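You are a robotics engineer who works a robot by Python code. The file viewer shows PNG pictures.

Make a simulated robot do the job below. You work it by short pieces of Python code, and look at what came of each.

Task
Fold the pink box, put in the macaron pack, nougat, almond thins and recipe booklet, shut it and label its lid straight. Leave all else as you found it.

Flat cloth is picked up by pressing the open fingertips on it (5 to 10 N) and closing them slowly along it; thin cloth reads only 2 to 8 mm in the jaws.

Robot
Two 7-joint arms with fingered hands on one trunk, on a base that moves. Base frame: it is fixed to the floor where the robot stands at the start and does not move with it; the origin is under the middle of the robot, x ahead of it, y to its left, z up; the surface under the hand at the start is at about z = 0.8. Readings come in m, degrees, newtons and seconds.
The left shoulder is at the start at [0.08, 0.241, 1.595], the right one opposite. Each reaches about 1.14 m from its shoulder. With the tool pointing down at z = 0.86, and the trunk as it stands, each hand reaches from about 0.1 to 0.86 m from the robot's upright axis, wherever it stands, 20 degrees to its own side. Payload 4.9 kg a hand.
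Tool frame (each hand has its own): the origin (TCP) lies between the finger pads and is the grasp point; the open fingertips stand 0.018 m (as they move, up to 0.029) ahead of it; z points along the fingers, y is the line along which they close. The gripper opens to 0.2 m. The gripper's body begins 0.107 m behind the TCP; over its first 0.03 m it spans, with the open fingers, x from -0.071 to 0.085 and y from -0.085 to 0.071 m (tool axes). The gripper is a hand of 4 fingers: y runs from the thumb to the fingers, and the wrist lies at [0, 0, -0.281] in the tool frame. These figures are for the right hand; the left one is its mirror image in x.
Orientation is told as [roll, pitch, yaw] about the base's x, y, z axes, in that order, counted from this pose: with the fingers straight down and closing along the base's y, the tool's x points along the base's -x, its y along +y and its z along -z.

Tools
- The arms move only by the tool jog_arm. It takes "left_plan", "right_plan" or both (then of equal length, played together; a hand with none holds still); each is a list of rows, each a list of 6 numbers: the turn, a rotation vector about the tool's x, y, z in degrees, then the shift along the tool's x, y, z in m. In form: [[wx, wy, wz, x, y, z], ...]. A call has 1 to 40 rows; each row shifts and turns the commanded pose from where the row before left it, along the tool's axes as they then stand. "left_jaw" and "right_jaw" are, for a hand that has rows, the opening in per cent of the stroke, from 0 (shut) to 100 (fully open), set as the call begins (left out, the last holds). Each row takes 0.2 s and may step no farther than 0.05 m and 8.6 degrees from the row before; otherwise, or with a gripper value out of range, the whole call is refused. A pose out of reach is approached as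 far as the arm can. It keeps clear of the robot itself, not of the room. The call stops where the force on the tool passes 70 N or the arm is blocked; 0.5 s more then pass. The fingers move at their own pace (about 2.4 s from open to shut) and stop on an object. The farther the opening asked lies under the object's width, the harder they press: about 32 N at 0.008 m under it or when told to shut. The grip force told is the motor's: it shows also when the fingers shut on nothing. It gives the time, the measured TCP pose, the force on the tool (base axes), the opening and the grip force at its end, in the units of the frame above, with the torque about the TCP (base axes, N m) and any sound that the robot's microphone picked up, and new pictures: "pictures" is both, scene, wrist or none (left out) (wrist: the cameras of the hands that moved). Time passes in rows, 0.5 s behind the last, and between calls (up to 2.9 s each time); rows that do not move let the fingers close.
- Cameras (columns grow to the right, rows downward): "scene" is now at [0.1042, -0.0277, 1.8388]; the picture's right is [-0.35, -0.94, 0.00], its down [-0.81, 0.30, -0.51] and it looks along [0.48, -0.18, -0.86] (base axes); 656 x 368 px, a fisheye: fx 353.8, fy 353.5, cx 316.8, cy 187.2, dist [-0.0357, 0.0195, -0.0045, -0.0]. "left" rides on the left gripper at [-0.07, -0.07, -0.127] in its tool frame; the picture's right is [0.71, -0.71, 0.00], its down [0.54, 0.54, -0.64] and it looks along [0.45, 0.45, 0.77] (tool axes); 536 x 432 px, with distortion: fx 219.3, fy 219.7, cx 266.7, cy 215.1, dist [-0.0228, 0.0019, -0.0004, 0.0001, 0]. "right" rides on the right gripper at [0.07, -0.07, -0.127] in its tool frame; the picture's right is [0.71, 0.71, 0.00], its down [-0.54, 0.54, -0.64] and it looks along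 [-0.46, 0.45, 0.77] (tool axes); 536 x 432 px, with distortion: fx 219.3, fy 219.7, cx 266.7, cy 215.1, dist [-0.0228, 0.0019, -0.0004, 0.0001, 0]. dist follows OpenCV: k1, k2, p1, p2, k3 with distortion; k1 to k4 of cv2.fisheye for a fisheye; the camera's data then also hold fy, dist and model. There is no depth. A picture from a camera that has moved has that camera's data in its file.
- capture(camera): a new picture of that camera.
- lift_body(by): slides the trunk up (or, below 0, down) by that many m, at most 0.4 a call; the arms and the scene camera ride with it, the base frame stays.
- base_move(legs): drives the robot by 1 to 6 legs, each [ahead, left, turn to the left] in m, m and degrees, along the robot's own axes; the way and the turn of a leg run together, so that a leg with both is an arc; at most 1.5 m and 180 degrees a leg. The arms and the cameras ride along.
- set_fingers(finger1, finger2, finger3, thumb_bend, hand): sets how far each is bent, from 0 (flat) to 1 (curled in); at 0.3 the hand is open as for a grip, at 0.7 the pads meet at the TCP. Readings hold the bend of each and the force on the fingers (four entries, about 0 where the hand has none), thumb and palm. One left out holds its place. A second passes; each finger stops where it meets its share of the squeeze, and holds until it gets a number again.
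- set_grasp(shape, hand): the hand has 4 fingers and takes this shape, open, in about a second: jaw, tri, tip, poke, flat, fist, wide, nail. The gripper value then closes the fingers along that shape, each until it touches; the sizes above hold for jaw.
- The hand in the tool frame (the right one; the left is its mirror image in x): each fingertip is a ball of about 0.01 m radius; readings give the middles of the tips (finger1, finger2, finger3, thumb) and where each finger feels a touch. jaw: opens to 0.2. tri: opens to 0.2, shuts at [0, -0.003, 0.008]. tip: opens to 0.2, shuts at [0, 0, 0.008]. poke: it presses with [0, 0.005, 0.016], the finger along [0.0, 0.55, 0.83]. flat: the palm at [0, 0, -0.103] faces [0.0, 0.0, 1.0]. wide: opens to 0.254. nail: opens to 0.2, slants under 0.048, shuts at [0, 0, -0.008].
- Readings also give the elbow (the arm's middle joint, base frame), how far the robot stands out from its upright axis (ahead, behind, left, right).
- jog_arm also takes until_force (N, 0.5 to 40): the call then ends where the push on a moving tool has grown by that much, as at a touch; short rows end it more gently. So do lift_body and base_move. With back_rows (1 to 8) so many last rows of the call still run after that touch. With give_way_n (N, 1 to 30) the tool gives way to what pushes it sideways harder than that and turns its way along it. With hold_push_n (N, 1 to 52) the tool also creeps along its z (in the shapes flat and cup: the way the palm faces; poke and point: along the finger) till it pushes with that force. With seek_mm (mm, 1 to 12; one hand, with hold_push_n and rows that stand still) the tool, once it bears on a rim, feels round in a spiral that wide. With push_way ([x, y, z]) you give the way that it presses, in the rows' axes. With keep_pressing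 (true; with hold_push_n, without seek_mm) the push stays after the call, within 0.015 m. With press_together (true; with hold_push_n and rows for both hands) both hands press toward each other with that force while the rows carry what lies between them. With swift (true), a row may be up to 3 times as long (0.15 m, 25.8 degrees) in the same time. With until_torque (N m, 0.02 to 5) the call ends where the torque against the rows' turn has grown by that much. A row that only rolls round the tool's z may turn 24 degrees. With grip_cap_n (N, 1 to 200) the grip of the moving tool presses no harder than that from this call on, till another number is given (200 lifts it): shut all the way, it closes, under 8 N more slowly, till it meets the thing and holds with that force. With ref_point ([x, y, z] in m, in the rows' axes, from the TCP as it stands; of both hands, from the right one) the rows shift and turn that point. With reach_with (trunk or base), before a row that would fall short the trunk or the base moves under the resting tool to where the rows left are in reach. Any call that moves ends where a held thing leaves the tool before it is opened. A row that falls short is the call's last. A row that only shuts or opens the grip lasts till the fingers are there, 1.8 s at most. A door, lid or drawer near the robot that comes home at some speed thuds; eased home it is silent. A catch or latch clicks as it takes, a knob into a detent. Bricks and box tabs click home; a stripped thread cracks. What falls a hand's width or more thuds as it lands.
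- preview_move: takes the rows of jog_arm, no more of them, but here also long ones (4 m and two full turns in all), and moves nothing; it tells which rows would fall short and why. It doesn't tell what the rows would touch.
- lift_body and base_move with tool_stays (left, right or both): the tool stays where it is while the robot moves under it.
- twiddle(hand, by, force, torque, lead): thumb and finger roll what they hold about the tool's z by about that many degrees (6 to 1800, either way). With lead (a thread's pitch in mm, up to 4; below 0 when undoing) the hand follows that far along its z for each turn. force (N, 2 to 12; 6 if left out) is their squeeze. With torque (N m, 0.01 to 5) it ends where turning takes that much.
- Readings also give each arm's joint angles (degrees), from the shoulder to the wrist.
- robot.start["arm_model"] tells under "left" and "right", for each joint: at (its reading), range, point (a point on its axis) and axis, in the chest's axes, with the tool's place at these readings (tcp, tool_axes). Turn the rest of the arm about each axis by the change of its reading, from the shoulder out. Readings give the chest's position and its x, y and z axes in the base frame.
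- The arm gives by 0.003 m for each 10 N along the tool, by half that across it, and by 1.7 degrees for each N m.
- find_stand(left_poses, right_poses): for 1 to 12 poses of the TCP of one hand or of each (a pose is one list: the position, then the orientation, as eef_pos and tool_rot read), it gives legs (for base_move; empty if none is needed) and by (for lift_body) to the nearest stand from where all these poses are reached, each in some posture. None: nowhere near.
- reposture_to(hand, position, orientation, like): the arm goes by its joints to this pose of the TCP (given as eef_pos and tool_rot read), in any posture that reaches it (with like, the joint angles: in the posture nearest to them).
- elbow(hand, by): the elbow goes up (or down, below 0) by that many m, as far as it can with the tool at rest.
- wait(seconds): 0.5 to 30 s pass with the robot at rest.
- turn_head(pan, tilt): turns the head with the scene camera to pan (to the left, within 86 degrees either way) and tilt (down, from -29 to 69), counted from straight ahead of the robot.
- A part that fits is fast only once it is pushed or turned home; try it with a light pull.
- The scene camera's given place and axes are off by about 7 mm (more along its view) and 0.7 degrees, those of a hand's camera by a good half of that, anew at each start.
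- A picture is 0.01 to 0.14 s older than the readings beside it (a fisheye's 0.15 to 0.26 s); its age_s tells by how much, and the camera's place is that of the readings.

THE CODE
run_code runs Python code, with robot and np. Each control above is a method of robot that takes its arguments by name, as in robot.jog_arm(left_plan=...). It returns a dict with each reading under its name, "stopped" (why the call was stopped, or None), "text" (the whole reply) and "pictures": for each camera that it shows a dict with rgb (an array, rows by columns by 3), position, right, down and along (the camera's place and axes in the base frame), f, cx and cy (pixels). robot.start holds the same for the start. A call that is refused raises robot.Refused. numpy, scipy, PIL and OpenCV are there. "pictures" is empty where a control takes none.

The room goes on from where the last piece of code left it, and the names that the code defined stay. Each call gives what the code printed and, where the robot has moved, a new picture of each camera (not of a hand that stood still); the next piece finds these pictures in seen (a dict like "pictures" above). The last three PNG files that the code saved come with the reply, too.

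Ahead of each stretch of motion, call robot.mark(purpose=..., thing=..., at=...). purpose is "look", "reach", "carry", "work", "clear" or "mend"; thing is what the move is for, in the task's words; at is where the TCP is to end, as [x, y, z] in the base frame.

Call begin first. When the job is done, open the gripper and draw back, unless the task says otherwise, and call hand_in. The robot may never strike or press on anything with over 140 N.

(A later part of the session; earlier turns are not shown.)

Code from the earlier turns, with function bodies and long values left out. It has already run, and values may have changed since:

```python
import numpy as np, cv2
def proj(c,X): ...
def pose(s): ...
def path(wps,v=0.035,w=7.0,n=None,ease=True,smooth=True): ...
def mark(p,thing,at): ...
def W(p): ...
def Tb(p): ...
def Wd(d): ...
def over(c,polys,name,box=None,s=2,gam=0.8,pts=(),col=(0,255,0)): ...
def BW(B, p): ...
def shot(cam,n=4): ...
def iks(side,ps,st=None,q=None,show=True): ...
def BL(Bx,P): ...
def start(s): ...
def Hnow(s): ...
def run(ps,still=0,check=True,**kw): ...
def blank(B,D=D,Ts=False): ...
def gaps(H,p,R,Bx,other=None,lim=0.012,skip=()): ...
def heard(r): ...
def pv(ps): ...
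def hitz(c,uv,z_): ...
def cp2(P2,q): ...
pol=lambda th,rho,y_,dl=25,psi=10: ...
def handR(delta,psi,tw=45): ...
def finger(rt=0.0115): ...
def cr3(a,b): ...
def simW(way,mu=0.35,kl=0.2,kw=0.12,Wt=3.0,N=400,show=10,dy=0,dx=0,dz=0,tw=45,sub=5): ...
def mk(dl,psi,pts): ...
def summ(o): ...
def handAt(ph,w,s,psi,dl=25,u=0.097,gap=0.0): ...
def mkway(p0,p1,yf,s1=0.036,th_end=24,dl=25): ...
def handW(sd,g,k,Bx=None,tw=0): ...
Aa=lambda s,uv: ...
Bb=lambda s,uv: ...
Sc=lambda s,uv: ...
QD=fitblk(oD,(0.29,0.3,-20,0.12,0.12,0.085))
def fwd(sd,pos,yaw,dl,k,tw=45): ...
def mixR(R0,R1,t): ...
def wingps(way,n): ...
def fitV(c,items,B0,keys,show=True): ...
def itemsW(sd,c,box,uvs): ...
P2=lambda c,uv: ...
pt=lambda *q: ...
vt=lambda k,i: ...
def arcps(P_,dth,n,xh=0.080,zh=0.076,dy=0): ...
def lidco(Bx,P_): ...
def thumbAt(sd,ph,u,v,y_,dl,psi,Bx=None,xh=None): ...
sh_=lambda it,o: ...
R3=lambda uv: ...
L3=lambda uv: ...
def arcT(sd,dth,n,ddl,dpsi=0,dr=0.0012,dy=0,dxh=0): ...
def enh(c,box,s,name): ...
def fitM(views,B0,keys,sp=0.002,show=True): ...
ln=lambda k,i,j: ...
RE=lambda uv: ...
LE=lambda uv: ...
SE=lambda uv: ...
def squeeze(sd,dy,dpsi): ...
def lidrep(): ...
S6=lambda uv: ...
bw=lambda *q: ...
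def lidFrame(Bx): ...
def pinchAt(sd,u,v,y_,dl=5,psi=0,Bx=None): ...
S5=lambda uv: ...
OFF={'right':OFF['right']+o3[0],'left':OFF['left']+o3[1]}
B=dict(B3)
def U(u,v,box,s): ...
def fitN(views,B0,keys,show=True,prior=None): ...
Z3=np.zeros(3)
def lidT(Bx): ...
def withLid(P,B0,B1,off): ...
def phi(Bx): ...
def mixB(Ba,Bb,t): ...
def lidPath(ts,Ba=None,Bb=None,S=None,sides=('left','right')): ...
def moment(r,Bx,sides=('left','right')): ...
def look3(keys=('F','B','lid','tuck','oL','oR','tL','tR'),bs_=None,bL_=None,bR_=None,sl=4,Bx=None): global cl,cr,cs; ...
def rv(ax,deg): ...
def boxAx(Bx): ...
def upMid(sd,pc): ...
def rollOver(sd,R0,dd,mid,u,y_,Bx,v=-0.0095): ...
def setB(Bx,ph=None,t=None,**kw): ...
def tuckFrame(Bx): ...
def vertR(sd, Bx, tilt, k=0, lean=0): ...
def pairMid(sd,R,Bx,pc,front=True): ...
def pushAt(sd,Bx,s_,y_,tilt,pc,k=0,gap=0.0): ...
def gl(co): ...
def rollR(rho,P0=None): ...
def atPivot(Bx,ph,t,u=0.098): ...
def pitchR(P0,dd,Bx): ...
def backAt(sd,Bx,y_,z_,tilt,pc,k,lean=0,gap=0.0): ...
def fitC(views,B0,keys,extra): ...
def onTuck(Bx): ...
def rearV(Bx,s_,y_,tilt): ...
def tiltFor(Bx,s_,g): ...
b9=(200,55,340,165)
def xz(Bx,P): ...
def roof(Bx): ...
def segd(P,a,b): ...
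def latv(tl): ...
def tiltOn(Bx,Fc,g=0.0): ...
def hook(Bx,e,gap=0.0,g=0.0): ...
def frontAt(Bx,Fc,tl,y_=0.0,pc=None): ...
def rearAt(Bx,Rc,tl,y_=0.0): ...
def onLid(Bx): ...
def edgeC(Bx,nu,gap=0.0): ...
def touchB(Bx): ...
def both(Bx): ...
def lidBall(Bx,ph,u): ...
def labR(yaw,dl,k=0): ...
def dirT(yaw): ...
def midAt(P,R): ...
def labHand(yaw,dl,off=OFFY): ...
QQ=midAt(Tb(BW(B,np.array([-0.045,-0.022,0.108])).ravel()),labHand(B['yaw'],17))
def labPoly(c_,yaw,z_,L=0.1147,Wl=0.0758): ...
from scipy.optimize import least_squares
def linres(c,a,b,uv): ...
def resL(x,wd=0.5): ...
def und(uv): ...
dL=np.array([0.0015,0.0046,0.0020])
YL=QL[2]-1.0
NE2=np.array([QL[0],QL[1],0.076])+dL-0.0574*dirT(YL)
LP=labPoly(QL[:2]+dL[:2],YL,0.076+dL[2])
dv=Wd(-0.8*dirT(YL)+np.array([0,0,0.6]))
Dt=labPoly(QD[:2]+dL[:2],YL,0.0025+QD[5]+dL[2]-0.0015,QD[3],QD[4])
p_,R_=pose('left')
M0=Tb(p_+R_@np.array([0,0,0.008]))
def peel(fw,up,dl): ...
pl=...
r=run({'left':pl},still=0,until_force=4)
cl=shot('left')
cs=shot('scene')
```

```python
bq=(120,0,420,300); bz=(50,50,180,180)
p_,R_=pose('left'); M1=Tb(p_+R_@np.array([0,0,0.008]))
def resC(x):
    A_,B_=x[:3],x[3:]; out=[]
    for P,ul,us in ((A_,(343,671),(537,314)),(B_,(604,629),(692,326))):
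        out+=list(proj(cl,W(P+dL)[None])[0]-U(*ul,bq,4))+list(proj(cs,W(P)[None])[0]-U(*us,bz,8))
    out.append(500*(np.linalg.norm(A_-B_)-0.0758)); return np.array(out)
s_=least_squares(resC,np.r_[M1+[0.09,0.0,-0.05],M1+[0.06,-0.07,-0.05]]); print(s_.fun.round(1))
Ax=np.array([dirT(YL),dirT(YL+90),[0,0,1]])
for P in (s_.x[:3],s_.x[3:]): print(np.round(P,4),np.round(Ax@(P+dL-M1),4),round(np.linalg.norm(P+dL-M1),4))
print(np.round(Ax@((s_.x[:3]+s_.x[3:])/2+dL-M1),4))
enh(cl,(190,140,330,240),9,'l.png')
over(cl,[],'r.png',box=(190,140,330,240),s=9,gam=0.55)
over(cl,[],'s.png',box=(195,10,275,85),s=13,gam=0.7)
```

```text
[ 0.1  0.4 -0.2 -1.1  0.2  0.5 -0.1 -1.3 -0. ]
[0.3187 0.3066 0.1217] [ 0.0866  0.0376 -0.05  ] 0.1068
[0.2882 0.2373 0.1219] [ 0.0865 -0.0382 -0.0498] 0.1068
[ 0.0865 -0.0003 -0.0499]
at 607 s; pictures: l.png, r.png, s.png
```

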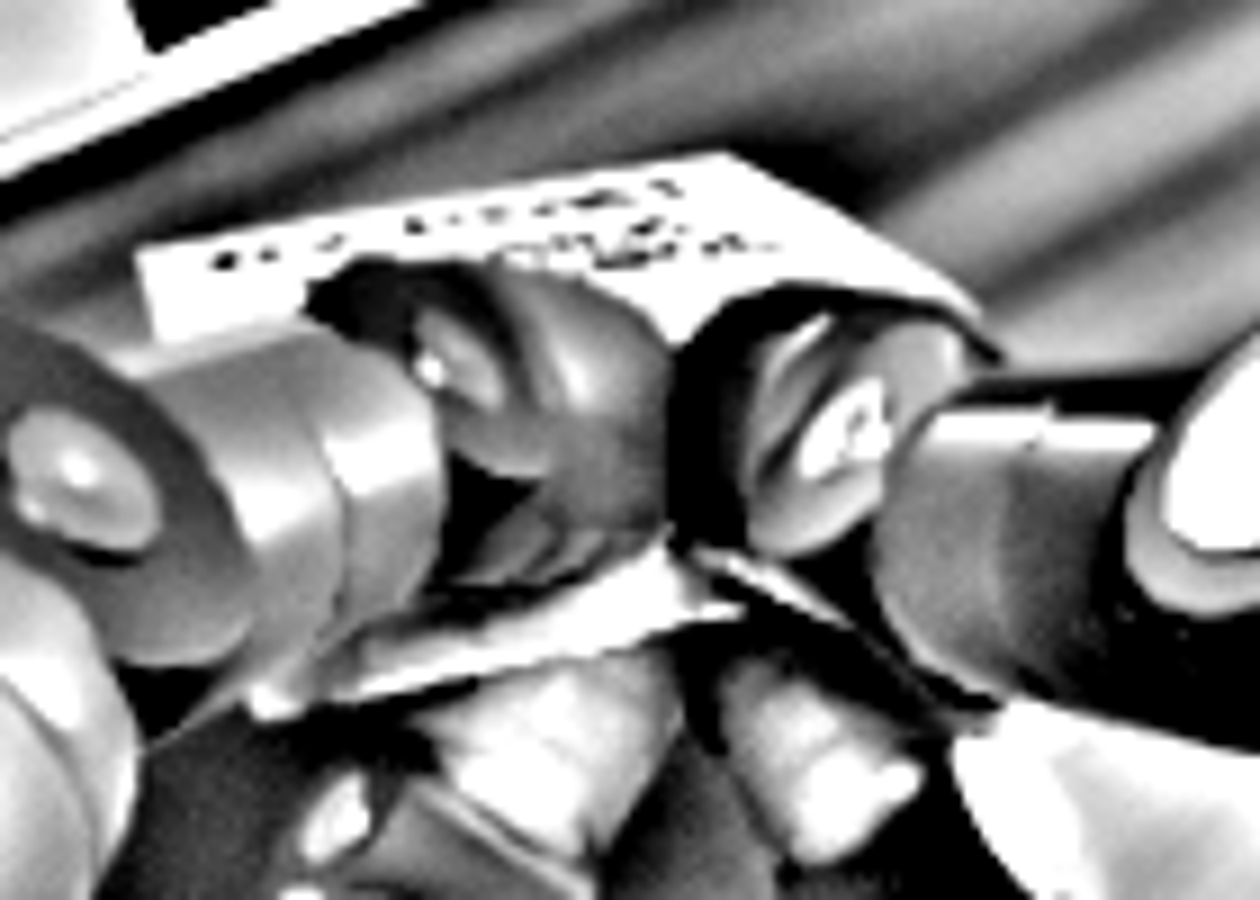

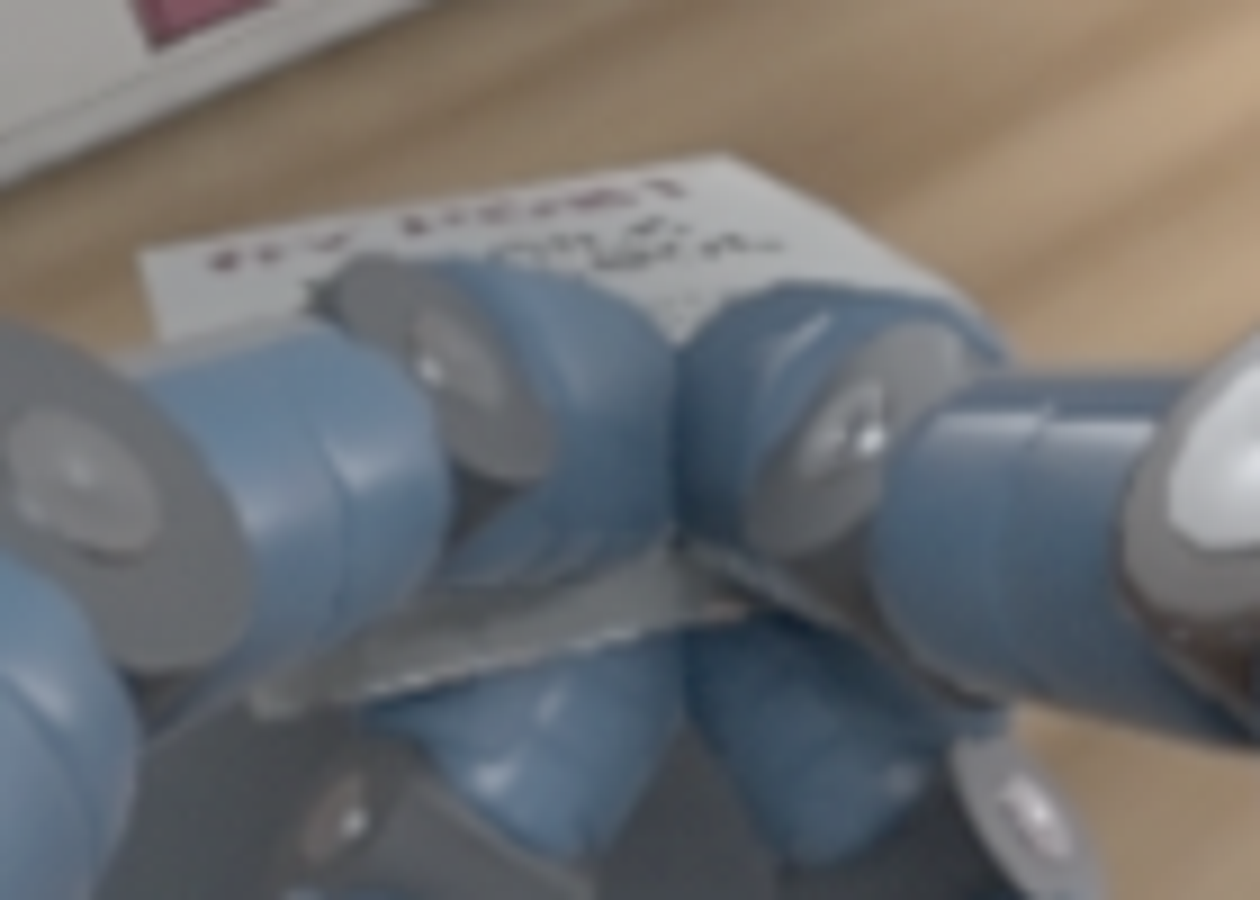

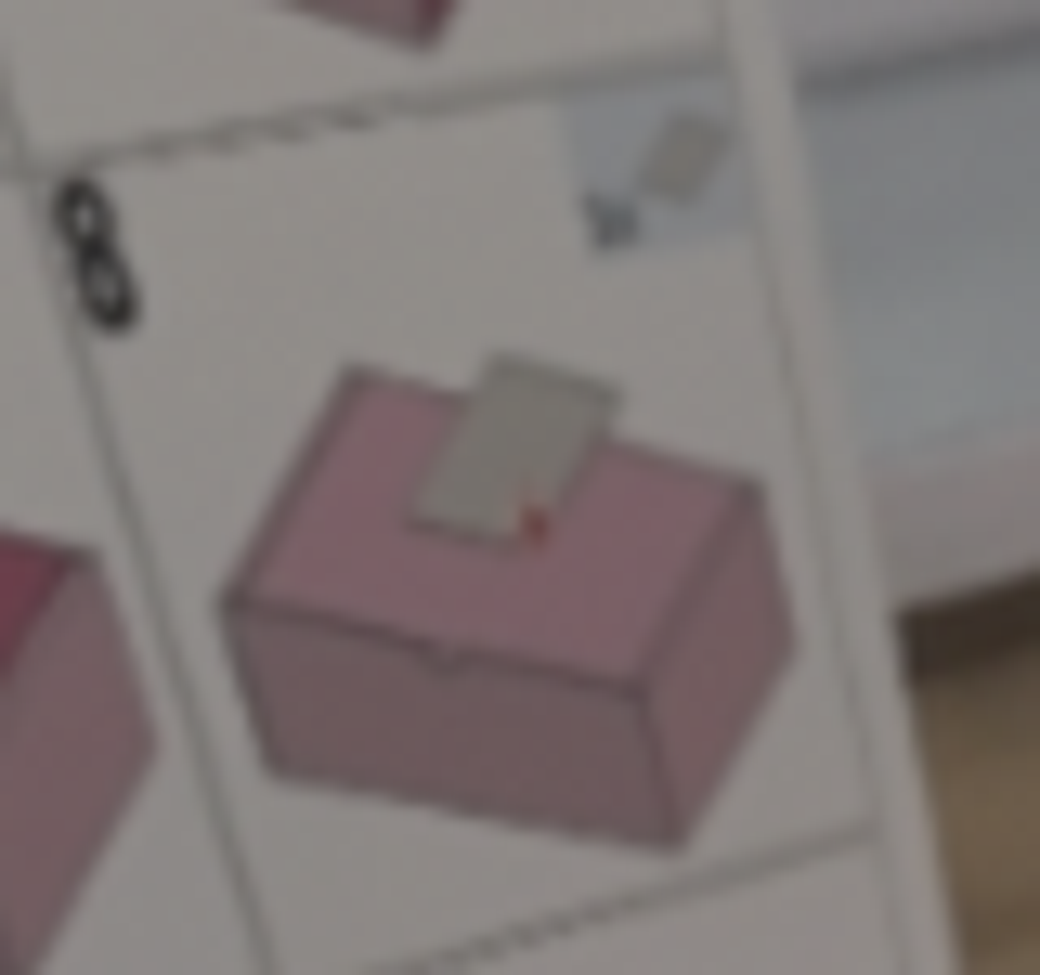

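```python
def labAt(x_,y_,h_,yaw,dl,Bx=None):
    Bx=Bx or B; P=BW(Bx,np.array([x_,y_,0.077+h_])).ravel()+OFF['left']; R=labHand(yaw,dl)
    return (P-R@np.array([0,0,0.008]),R)
QH=labAt(-0.0265,-0.021,0.062,B['yaw'],21)
pa,Ra=start('left')
wm=((pa*0.35+QH[0]*0.65)+np.array([0,0,0.008]),mixR(Ra,QH[1],0.65))
pl=path([(pa,Ra),wm,QH],v=0.032); print(len(pl),pv({'left':pl}))
PRn=pose('right'); H0=Hnow('left')
for q in pl[-6:]: print(np.round(Tb(q[0]),3),gaps(H0,q[0]-OFF['left'],q[1],B,other=(Hnow('right'),PRn[0]-OFF['right'],PRn[1]),lim=0.05,skip=('wL','wR','tuck')))
iks('left',pl); iks('left',pl+[labAt(-0.037,-0.021,0.03,B['yaw'],21),labAt(-0.09,-0.021,0.04,B['yaw'],21)])
```

```text
17 every row is in reach
[ 0.163 -0.015  0.163] {}
[ 0.158 -0.044  0.16 ] {'eFL:f2': 50, 'oL:f2': 47, 'tL:f2': 47, 'iL:f2': 48}
[ 0.153 -0.073  0.156] {'F:f2': 46, 'lid:f2': 46, 'oL:f2': 49, 'tL:f2': 47, 'iL:f2': 47}
[ 0.148 -0.103  0.152] {'F:f2': 42, 'F:f3': 47, 'lid:f2': 43, 'lid:f3': 49}
[ 0.144 -0.127  0.149] {'F:f2': 39, 'F:f3': 43, 'lid:f2': 39, 'lid:f3': 45}
[ 0.142 -0.14   0.147] {'F:f2': 37, 'F:f3': 41, 'lid:f2': 38, 'lid:f3': 43}
left ik [  47.   63. -131.  123.  150.   62.   57.] err 0.0
left ik [  51.   60. -139.  126.  142.   66.   58.] err 0.0
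at 607 s; pictures: scene
```

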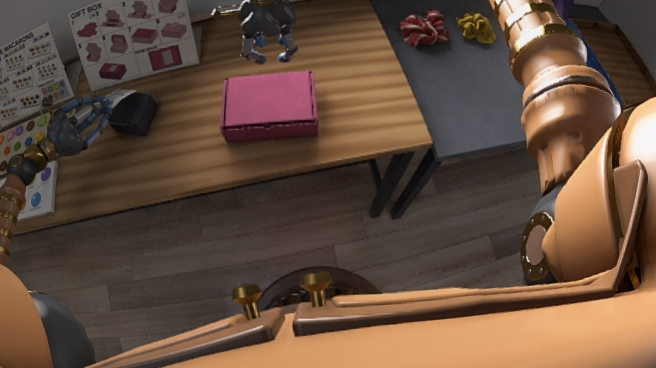

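```python
mark('carry','label to the lid of the pink box',QH[0])
r=run({'left':pl},still=2)
cs=shot('scene'); cl=shot('left'); cr=shot('right')
bl=blank(B); TG=np.array([BW(B,np.array([0.003+i*0.0574,-0.021+j*0.0379,0.077])).ravel() for i,j in ((-1,-1),(-1,1),(1,1),(1,-1))])
ks=('F','lid','tL','tR')
over(cs,[bl[k] for k in ks]+[TG],'s.png',box=b9,s=9,gam=0.6)
bL=(60,60,480,330)
over(cl,[bl[k]+OFF['left'] for k in ks]+[TG+OFF['left']],'l.png',box=bL,s=3,gam=0.7)
bR=(0,0,330,300)
over(cr,[bl[k]+OFF['right'] for k in ks]+[TG+OFF['right']],'r.png',box=bR,s=3.5,gam=0.9)
```

```text
err left [-1.2  0.6  2.2] 0.3
t 610.8 stopped: None
  left [ 0.1408 -0.1399  0.1493] F(table) [ 0.2 -0.1  0.1] w 0.0027 ff [7.0, 9.6, 9.2, 0.0, 7.4, 0.0] q [50, 62, -130, 124, 150, 61, 55]
    left_touch : [[-0.0056, 0.0021, 0.008], [-0.0009, 0.005, 0.0074], [0.0052, -0.0001, 0.008], [0.0022, -0.0059, 0.0082]]
at 611 s; pictures: scene, left, s.png, l.png, r.png
```

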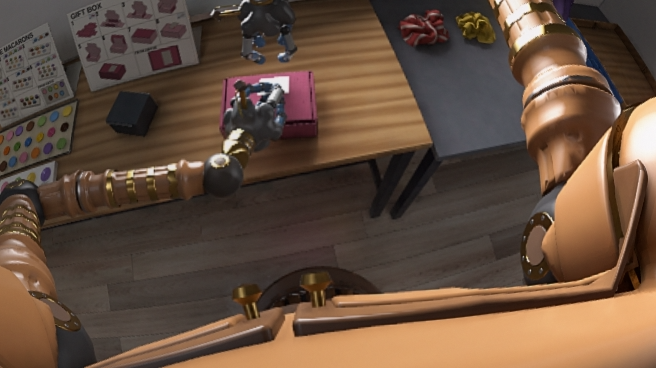

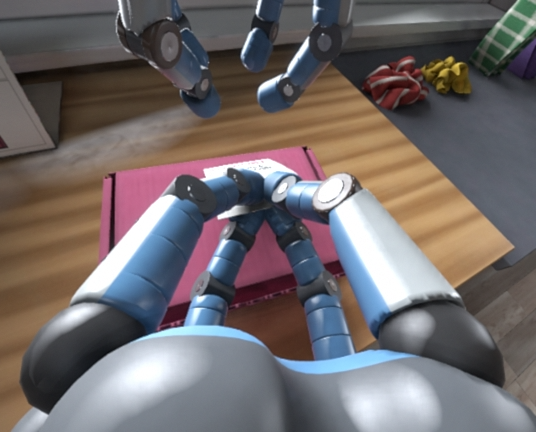

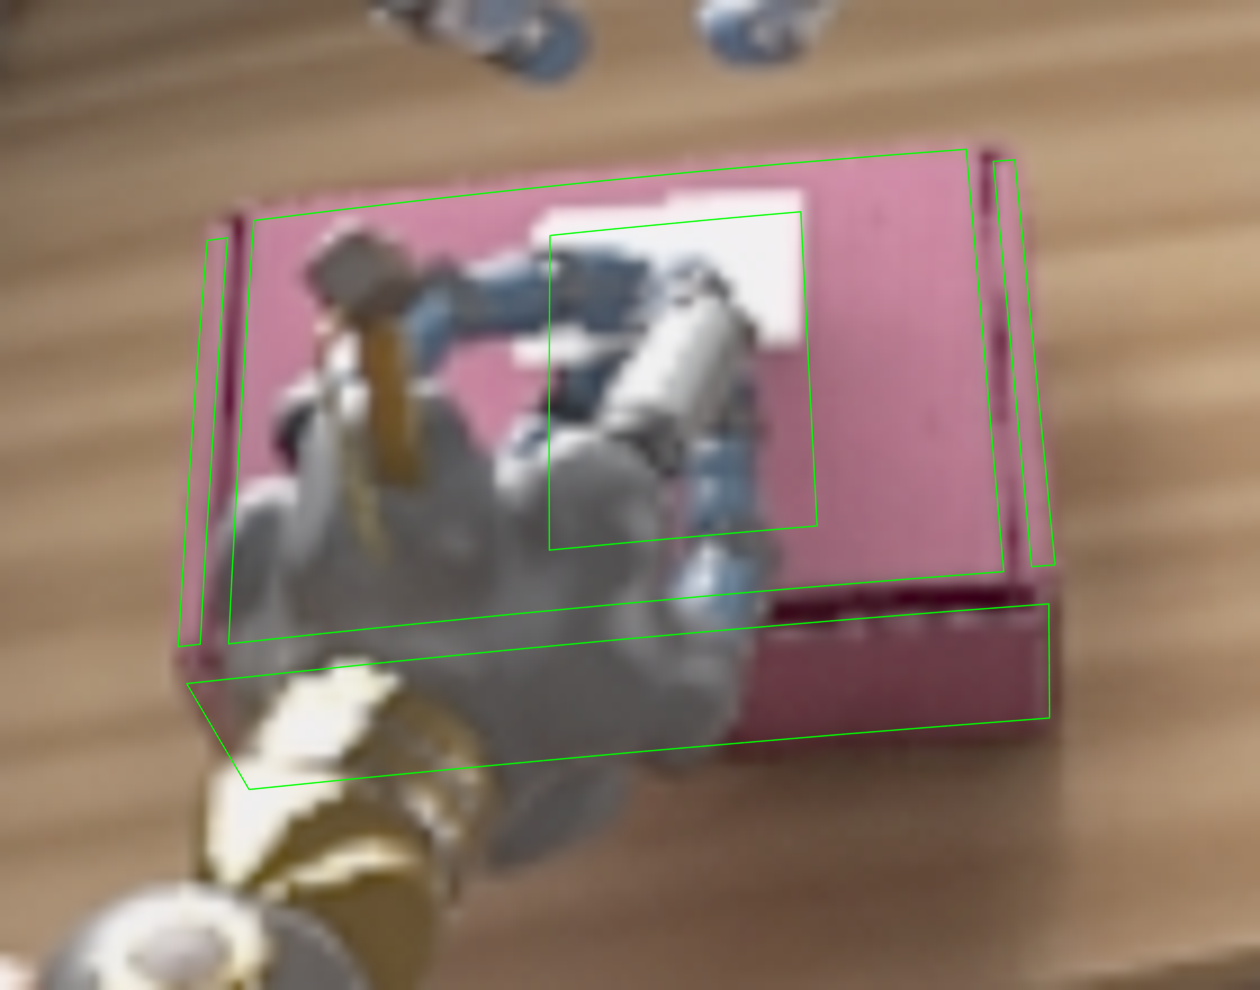

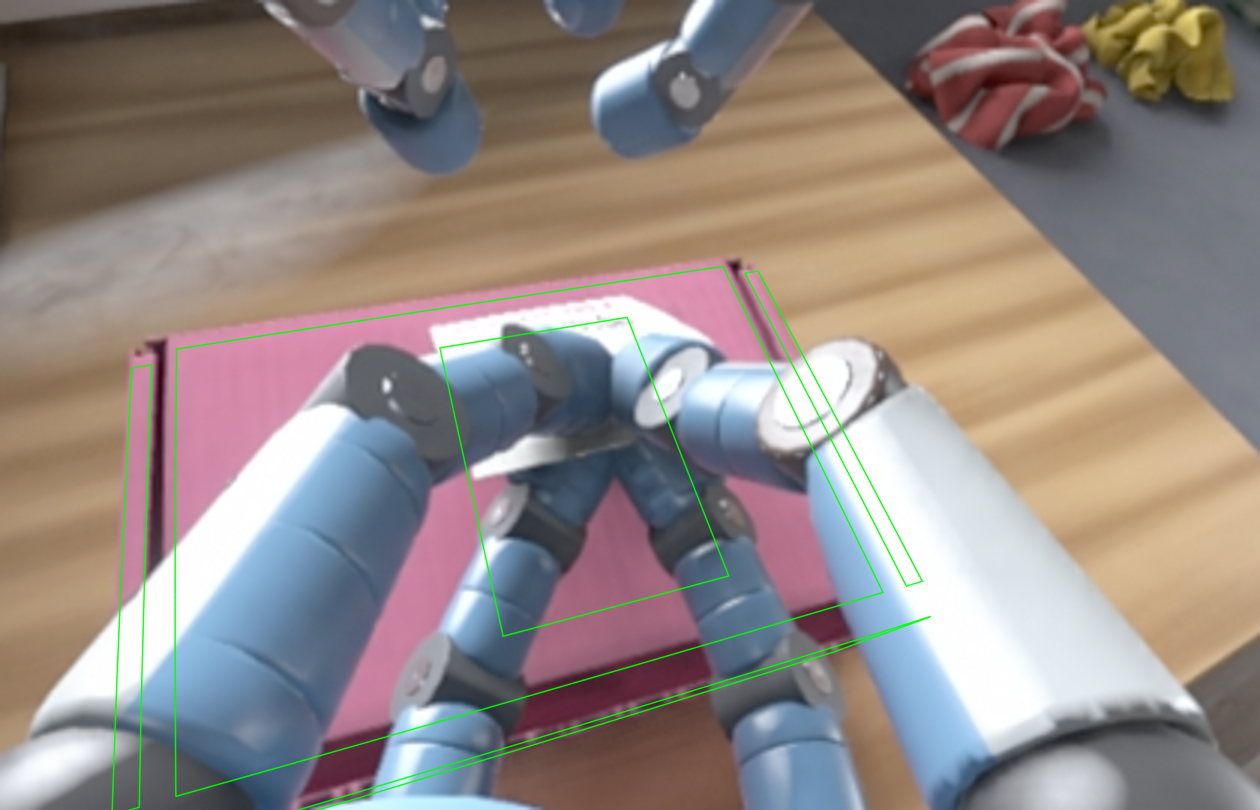

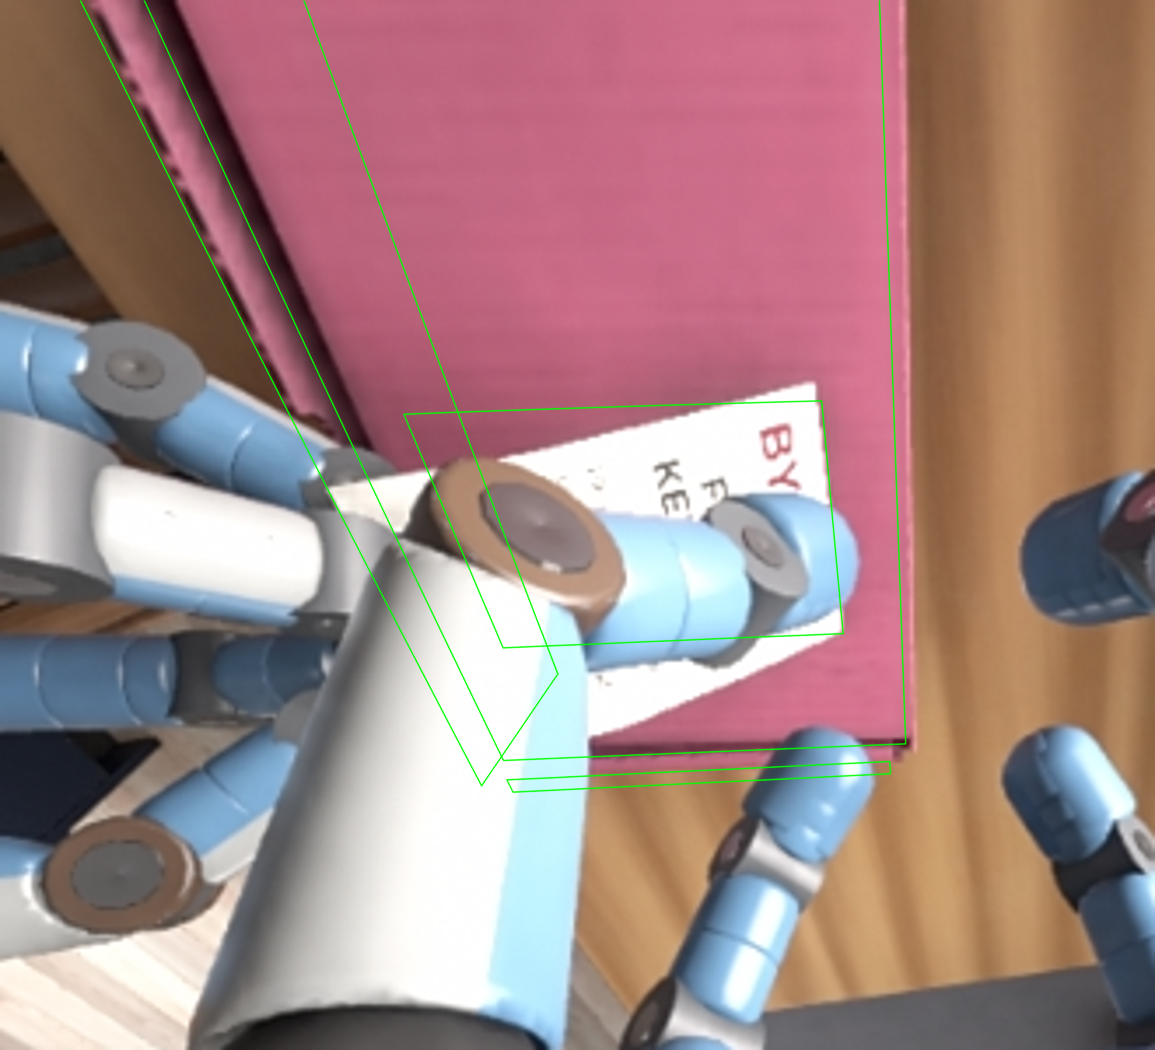

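```python
from scipy.ndimage import map_coordinates
def refine(c,a,b,ch=1,n_=14,w=3.0,pol=0):
    # sub-pixel edge points between picture points a and b
    im=np.asarray(c['rgb'],float); g=im[...,ch] if isinstance(ch,int) else im@np.array(ch,float)
    a=np.array(a,float); b=np.array(b,float); d_=(b-a)/np.linalg.norm(b-a); nn=np.array([-d_[1],d_[0]]); out=[]
    ss=np.arange(-w,w+0.01,0.1)
    for t_ in np.linspace(0,1,n_):
        P=a+(b-a)*t_; pr_=np.mean([map_coordinates(g,[(P[1]+k*d_[1]+ss*nn[1]),(P[0]+k*d_[0]+ss*nn[0])],order=1,mode='nearest') for k in (-1,0,1)],0)
        gr=np.gradient(pr_); gr=np.abs(gr) if pol==0 else np.clip(gr*pol,0,None); gr=np.where(gr>0.5*gr.max(),gr,0)
        out.append(P+nn*(gr@ss)/gr.sum())
    return np.array(out)
def seg(c,box,s_,a,b,**kw): return refine(c,U(*a,box,s_),U(*b,box,s_),**kw)
E={}
E['s']=dict(back=seg(cs,b9,9,(430,188),(930,146),ch=(0,1,-1),w=2),right=seg(cs,b9,9,(977,190),(1003,550),ch=0,w=1.3),front=seg(cs,b9,9,(790,595),(990,582),ch=0,w=1.5),left=seg(cs,b9,9,(246,250),(233,460),ch=0,w=1.3))
E['l']=dict(back=seg(cl,bL,3,(200,333),(700,267),ch=(0,1,-1),w=3),left=seg(cl,bL,3,(167,360),(163,540),ch=0,w=2),front=np.r_[seg(cl,bL,3,(530,700),(695,662),ch=0,w=3),seg(cl,bL,3,(330,745),(385,733),ch=0,w=3,n_=4)],right=seg(cl,bL,3,(731,272),(768,348),ch=0,w=1.5,n_=8))
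E['r']=dict(back=np.r_[seg(cr,bR,3.5,(905,20),(915,700),ch=(0,1,-1),w=3)],front=seg(cr,bR,3.5,(185,25),(365,435),ch=0,w=3),right=np.r_[seg(cr,bR,3.5,(600,739),(760,738),ch=0,w=2,n_=8),seg(cr,bR,3.5,(868,738),(898,738),ch=0,w=2,n_=3)])
cams={'s':cs,'l':cl,'r':cr}
def lidPts(Bx,top=0.001):
    L_=blank(Bx)['lid']+np.array([0,0,top]); o_,A=boxAx(Bx)
    return dict(back=(L_[0]+0.0015*A[:,0],L_[3]+0.0015*A[:,0]),front=(L_[1]-0.001*A[:,0],L_[2]-0.001*A[:,0]),right=(L_[0],L_[1]),left=(L_[3],L_[2]))
BC={}
for k_,c in cams.items():
    off={'s':Z3,'l':OFF['left'],'r':OFF['right']}[k_]
    def mk(x): return dict(B,x=B['x']+x[0]*1e-3,y=B['y']+x[1]*1e-3,z=B['z']+x[2]*1e-3,yaw=B['yaw']+x[3])
    def res(x):
        Lp=lidPts(mk(x)); return np.array([linres(c,Lp[e][0]+off,Lp[e][1]+off,uv) for e,pts_ in E[k_].items() for uv in pts_]+[0.15*x[2]])
    s_=least_squares(res,np.zeros(4),loss='soft_l1',f_scale=0.5); BC[k_]=(mk(s_.x),off); print(k_,s_.x.round(2),np.std(s_.fun).round(2))
obs={'FL':[('s',U(543,213,b9,9)),('l',U(430,328,bL,3)),('r',U(814,382,bR,3.5))],'FR':[('s',U(802,190,b9,9)),('l',U(627,297,bL,3)),('r',U(843,635,bR,3.5))],'NL':[('s',U(515,367,b9,9)),('l',U(472,474,bL,3)),('r',U(328,488,bR,3.5))]}
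TP={}
for nm_,ob in obs.items():
    f_=lambda x: np.concatenate([proj(cams[k_],(BW(BC[k_][0],x).ravel()+BC[k_][1])[None])[0]-uv for k_,uv in ob])
    s_=least_squares(f_,np.array([0,0,0.1])); TP[nm_]=s_.x; print(nm_,s_.x.round(4),s_.fun.round(1))
e=TP['FL']-TP['FR']; print('far edge yaw',round(np.degrees(np.arctan2(-e[0],e[1])),2),'len',np.linalg.norm(e).round(4)); e=TP['FL']-TP['NL']; print('side yaw',round(np.degrees(np.arctan2(e[1],e[0])),2))
print('lid x range',[np.round(BL(B,p_),4) for p_ in blank(B)['lid'][:2]])
```

```text
s [-6.67 -0.05  9.21 -0.63] 0.28
l [-1.66  2.5   4.35 -1.42] 1.55
r [ 3.35  0.37 -5.97 -0.63] 0.59
FL [0.0566 0.0207 0.0885] [-1.2  0.7 -2.4  1.5  1.   2.5]
FR [ 0.0586 -0.0563  0.0896] [-1.  -0.1  0.1  0.4  0.3  0.4]
NL [-0.0404  0.0166  0.151 ] [-1.  -1.3 -5.   3.7  2.6  5.8]
far edge yaw 1.52 len 0.0771
side yaw 2.4
lid x range [array([ 0.0805, -0.1098,  0.0765]), array([-0.0734, -0.1098,  0.075 ])]
at 611 s; pictures: none, as the robot has not moved
```

```python
def planePts(c,uvs,z_): return np.array([hitz(c,uv,z_) for uv in uvs])
def head(P):
    P=P[:,:2]; m=P.mean(0); u_,s__,vt_=np.linalg.svd(P-m); d_=vt_[0]; r_=(P-m)@vt_[1]
    k_=np.abs(r_)<2.2*r_.std()+1e-6; P=P[k_]; m=P.mean(0); u_,s__,vt_=np.linalg.svd(P-m); d_=vt_[0]
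    a_=np.degrees(np.arctan2(d_[1],d_[0])); return round((a_+45)%90-45,2),round(float(((P-m)@vt_[1]).std()*1000),2)
for k_,c in cams.items():
    print(k_,{e:head(planePts(c,p_,0.079)) for e,p_ in E[k_].items()})
LF={'s':seg(cs,b9,9,(565,211),(785,191),ch=1,w=1.6),'l':seg(cl,bL,3,(440,326),(618,298),ch=1,w=2,n_=24),'r':np.r_[seg(cr,bR,3.5,(815,392),(825,485),ch=1,w=2,n_=10),seg(cr,bR,3.5,(841,615),(842,628),ch=1,w=1.5,n_=3)]}
for k_,c in cams.items(): print(k_,'label far edge',head(planePts(c,LF[k_],0.091)))
over(cl,[],'l.png',box=(190,140,330,230),s=9,gam=1.4)
over(cr,[],'r.png',box=(200,90,280,230),s=8,gam=1.2)
```

```text
s {'back': (np.float64(-8.59), 0.56), 'right': (np.float64(-8.62), 0.8), 'front': (np.float64(-9.05), 0.47), 'left': (np.float64(-7.3), 0.36)}
l {'back': (np.float64(-8.47), 0.17), 'left': (np.float64(-7.35), 0.18), 'front': (np.float64(-12.3), 0.99), 'right': (np.float64(-9.3), 0.13)}
r {'back': (np.float64(-8.22), 0.16), 'front': (np.float64(-8.25), 0.03), 'right': (np.float64(-10.17), 0.25)}
s label far edge (np.float64(-6.99), 0.95)
l label far edge (np.float64(-7.07), 0.25)
r label far edge (np.float64(-6.77), 0.2)
at 611 s; pictures: l.png, r.png
```

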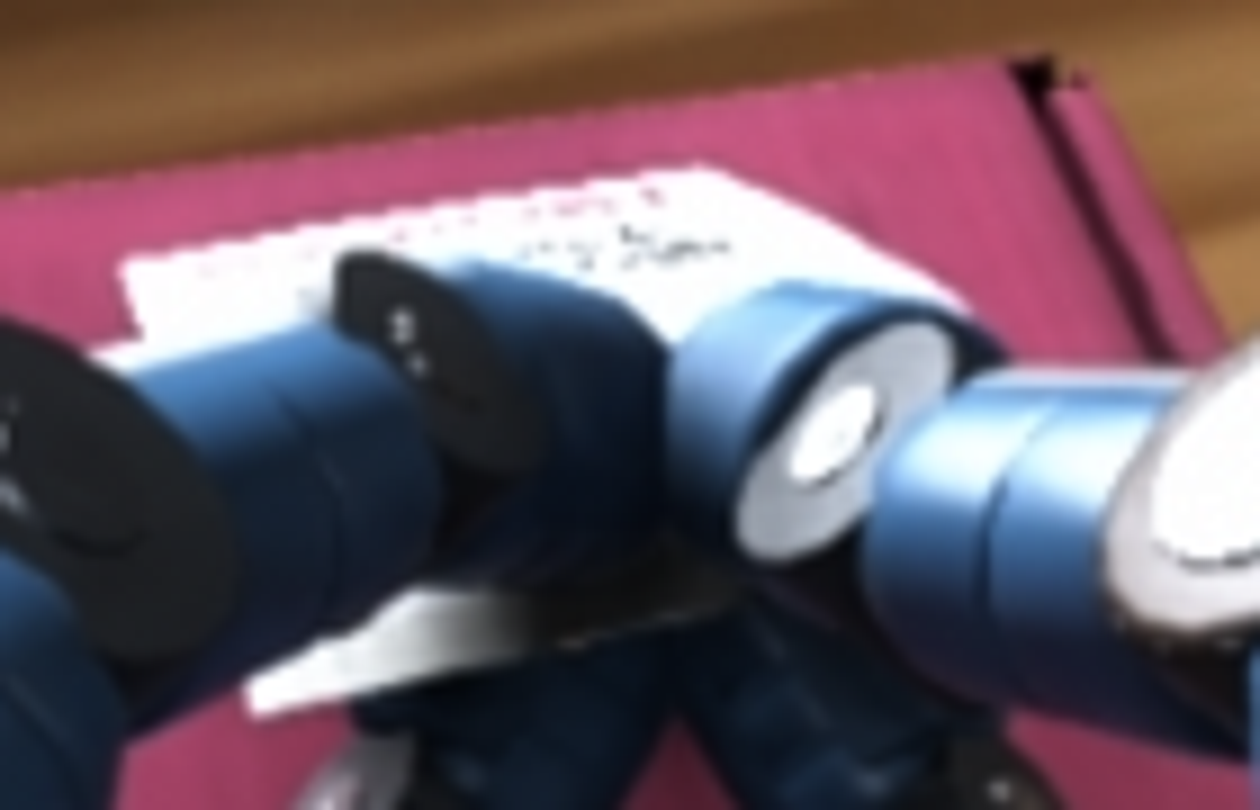

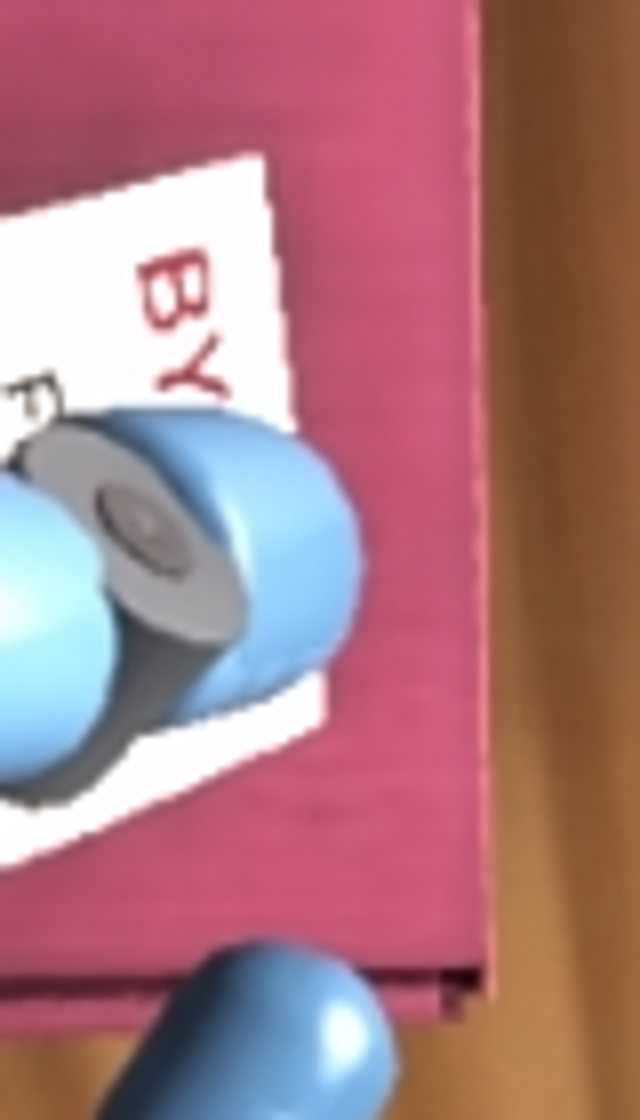

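```python
B['yaw']=-8.4
pa,Ra=start('left'); o,A=boxAx(B); Mc=pa+Ra@np.array([0,0,0.008]); FE=Mc+0.0865*A[:,0]
Q=rv([0,0,1],-1.45); R1=Q@Ra; M1_=FE+Q@(Mc-FE)+0.003*A[:,0]-0.003*A[:,1]
def lay(dx,dz): return (M1_+dx*A[:,0]+np.array([0,0,dz])-R1@np.array([0,0,0.008]),R1)
pl=[(pa*0.5+lay(0,-0.002)[0]*0.5,mixR(Ra,R1,0.5)),lay(0,-0.003),lay(0,-0.007),lay(-0.0005,-0.011),lay(-0.003,-0.016),lay(-0.006,-0.022),lay(-0.0085,-0.028),lay(-0.0095,-0.031)]
print(gaps(Hnow('left'),pl[-1][0]-OFF['left'],pl[-1][1],B,lim=0.03,skip=('wL','wR','tuck')))
mark('carry','label onto the lid of the pink box',pl[-1][0])
r=run({'left':pl},still=2)
cs=shot('scene'); cl=shot('left'); cr=shot('right')
def TGof(k_): return np.array([BW(BC[k_][0],np.array([0.0036+i*0.0574,-0.021+j*0.0379,0.0768+0.0006*i])).ravel()+BC[k_][1] for i,j in ((-1,-1),(-1,1),(1,1),(1,-1))])
over(cs,[TGof('s')],'s.png',box=b9,s=9,gam=0.8)
over(cl,[],'l.png',box=bL,s=3,gam=1.0)
over(cr,[TGof('r')],'r.png',box=bR,s=3.5,gam=0.9)
```

```text
{'F:f2': 8, 'F:f3': 14, 'lid:f1': 28, 'lid:f2': 10, 'lid:f3': 15}
  err left [-0.5  1.5 -2.1] 0.2
t 612.8 stopped: None
  left [ 0.1339 -0.138   0.1162] F(table) [ 0.1 -0.1  0.2] w 0.0032 ff [7.0, 9.3, 8.6, 0.0, 7.2, 0.0] q [50, 60, -133, 121, 146, 58, 57]
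    left_touch : [[-0.0059, 0.0022, 0.0086], [-0.0007, 0.0057, 0.0065], [0.0061, -0.0007, 0.0085], [0.0018, -0.0054, 0.0077]]
at 613 s; pictures: scene, left, s.png, l.png, r.png
```

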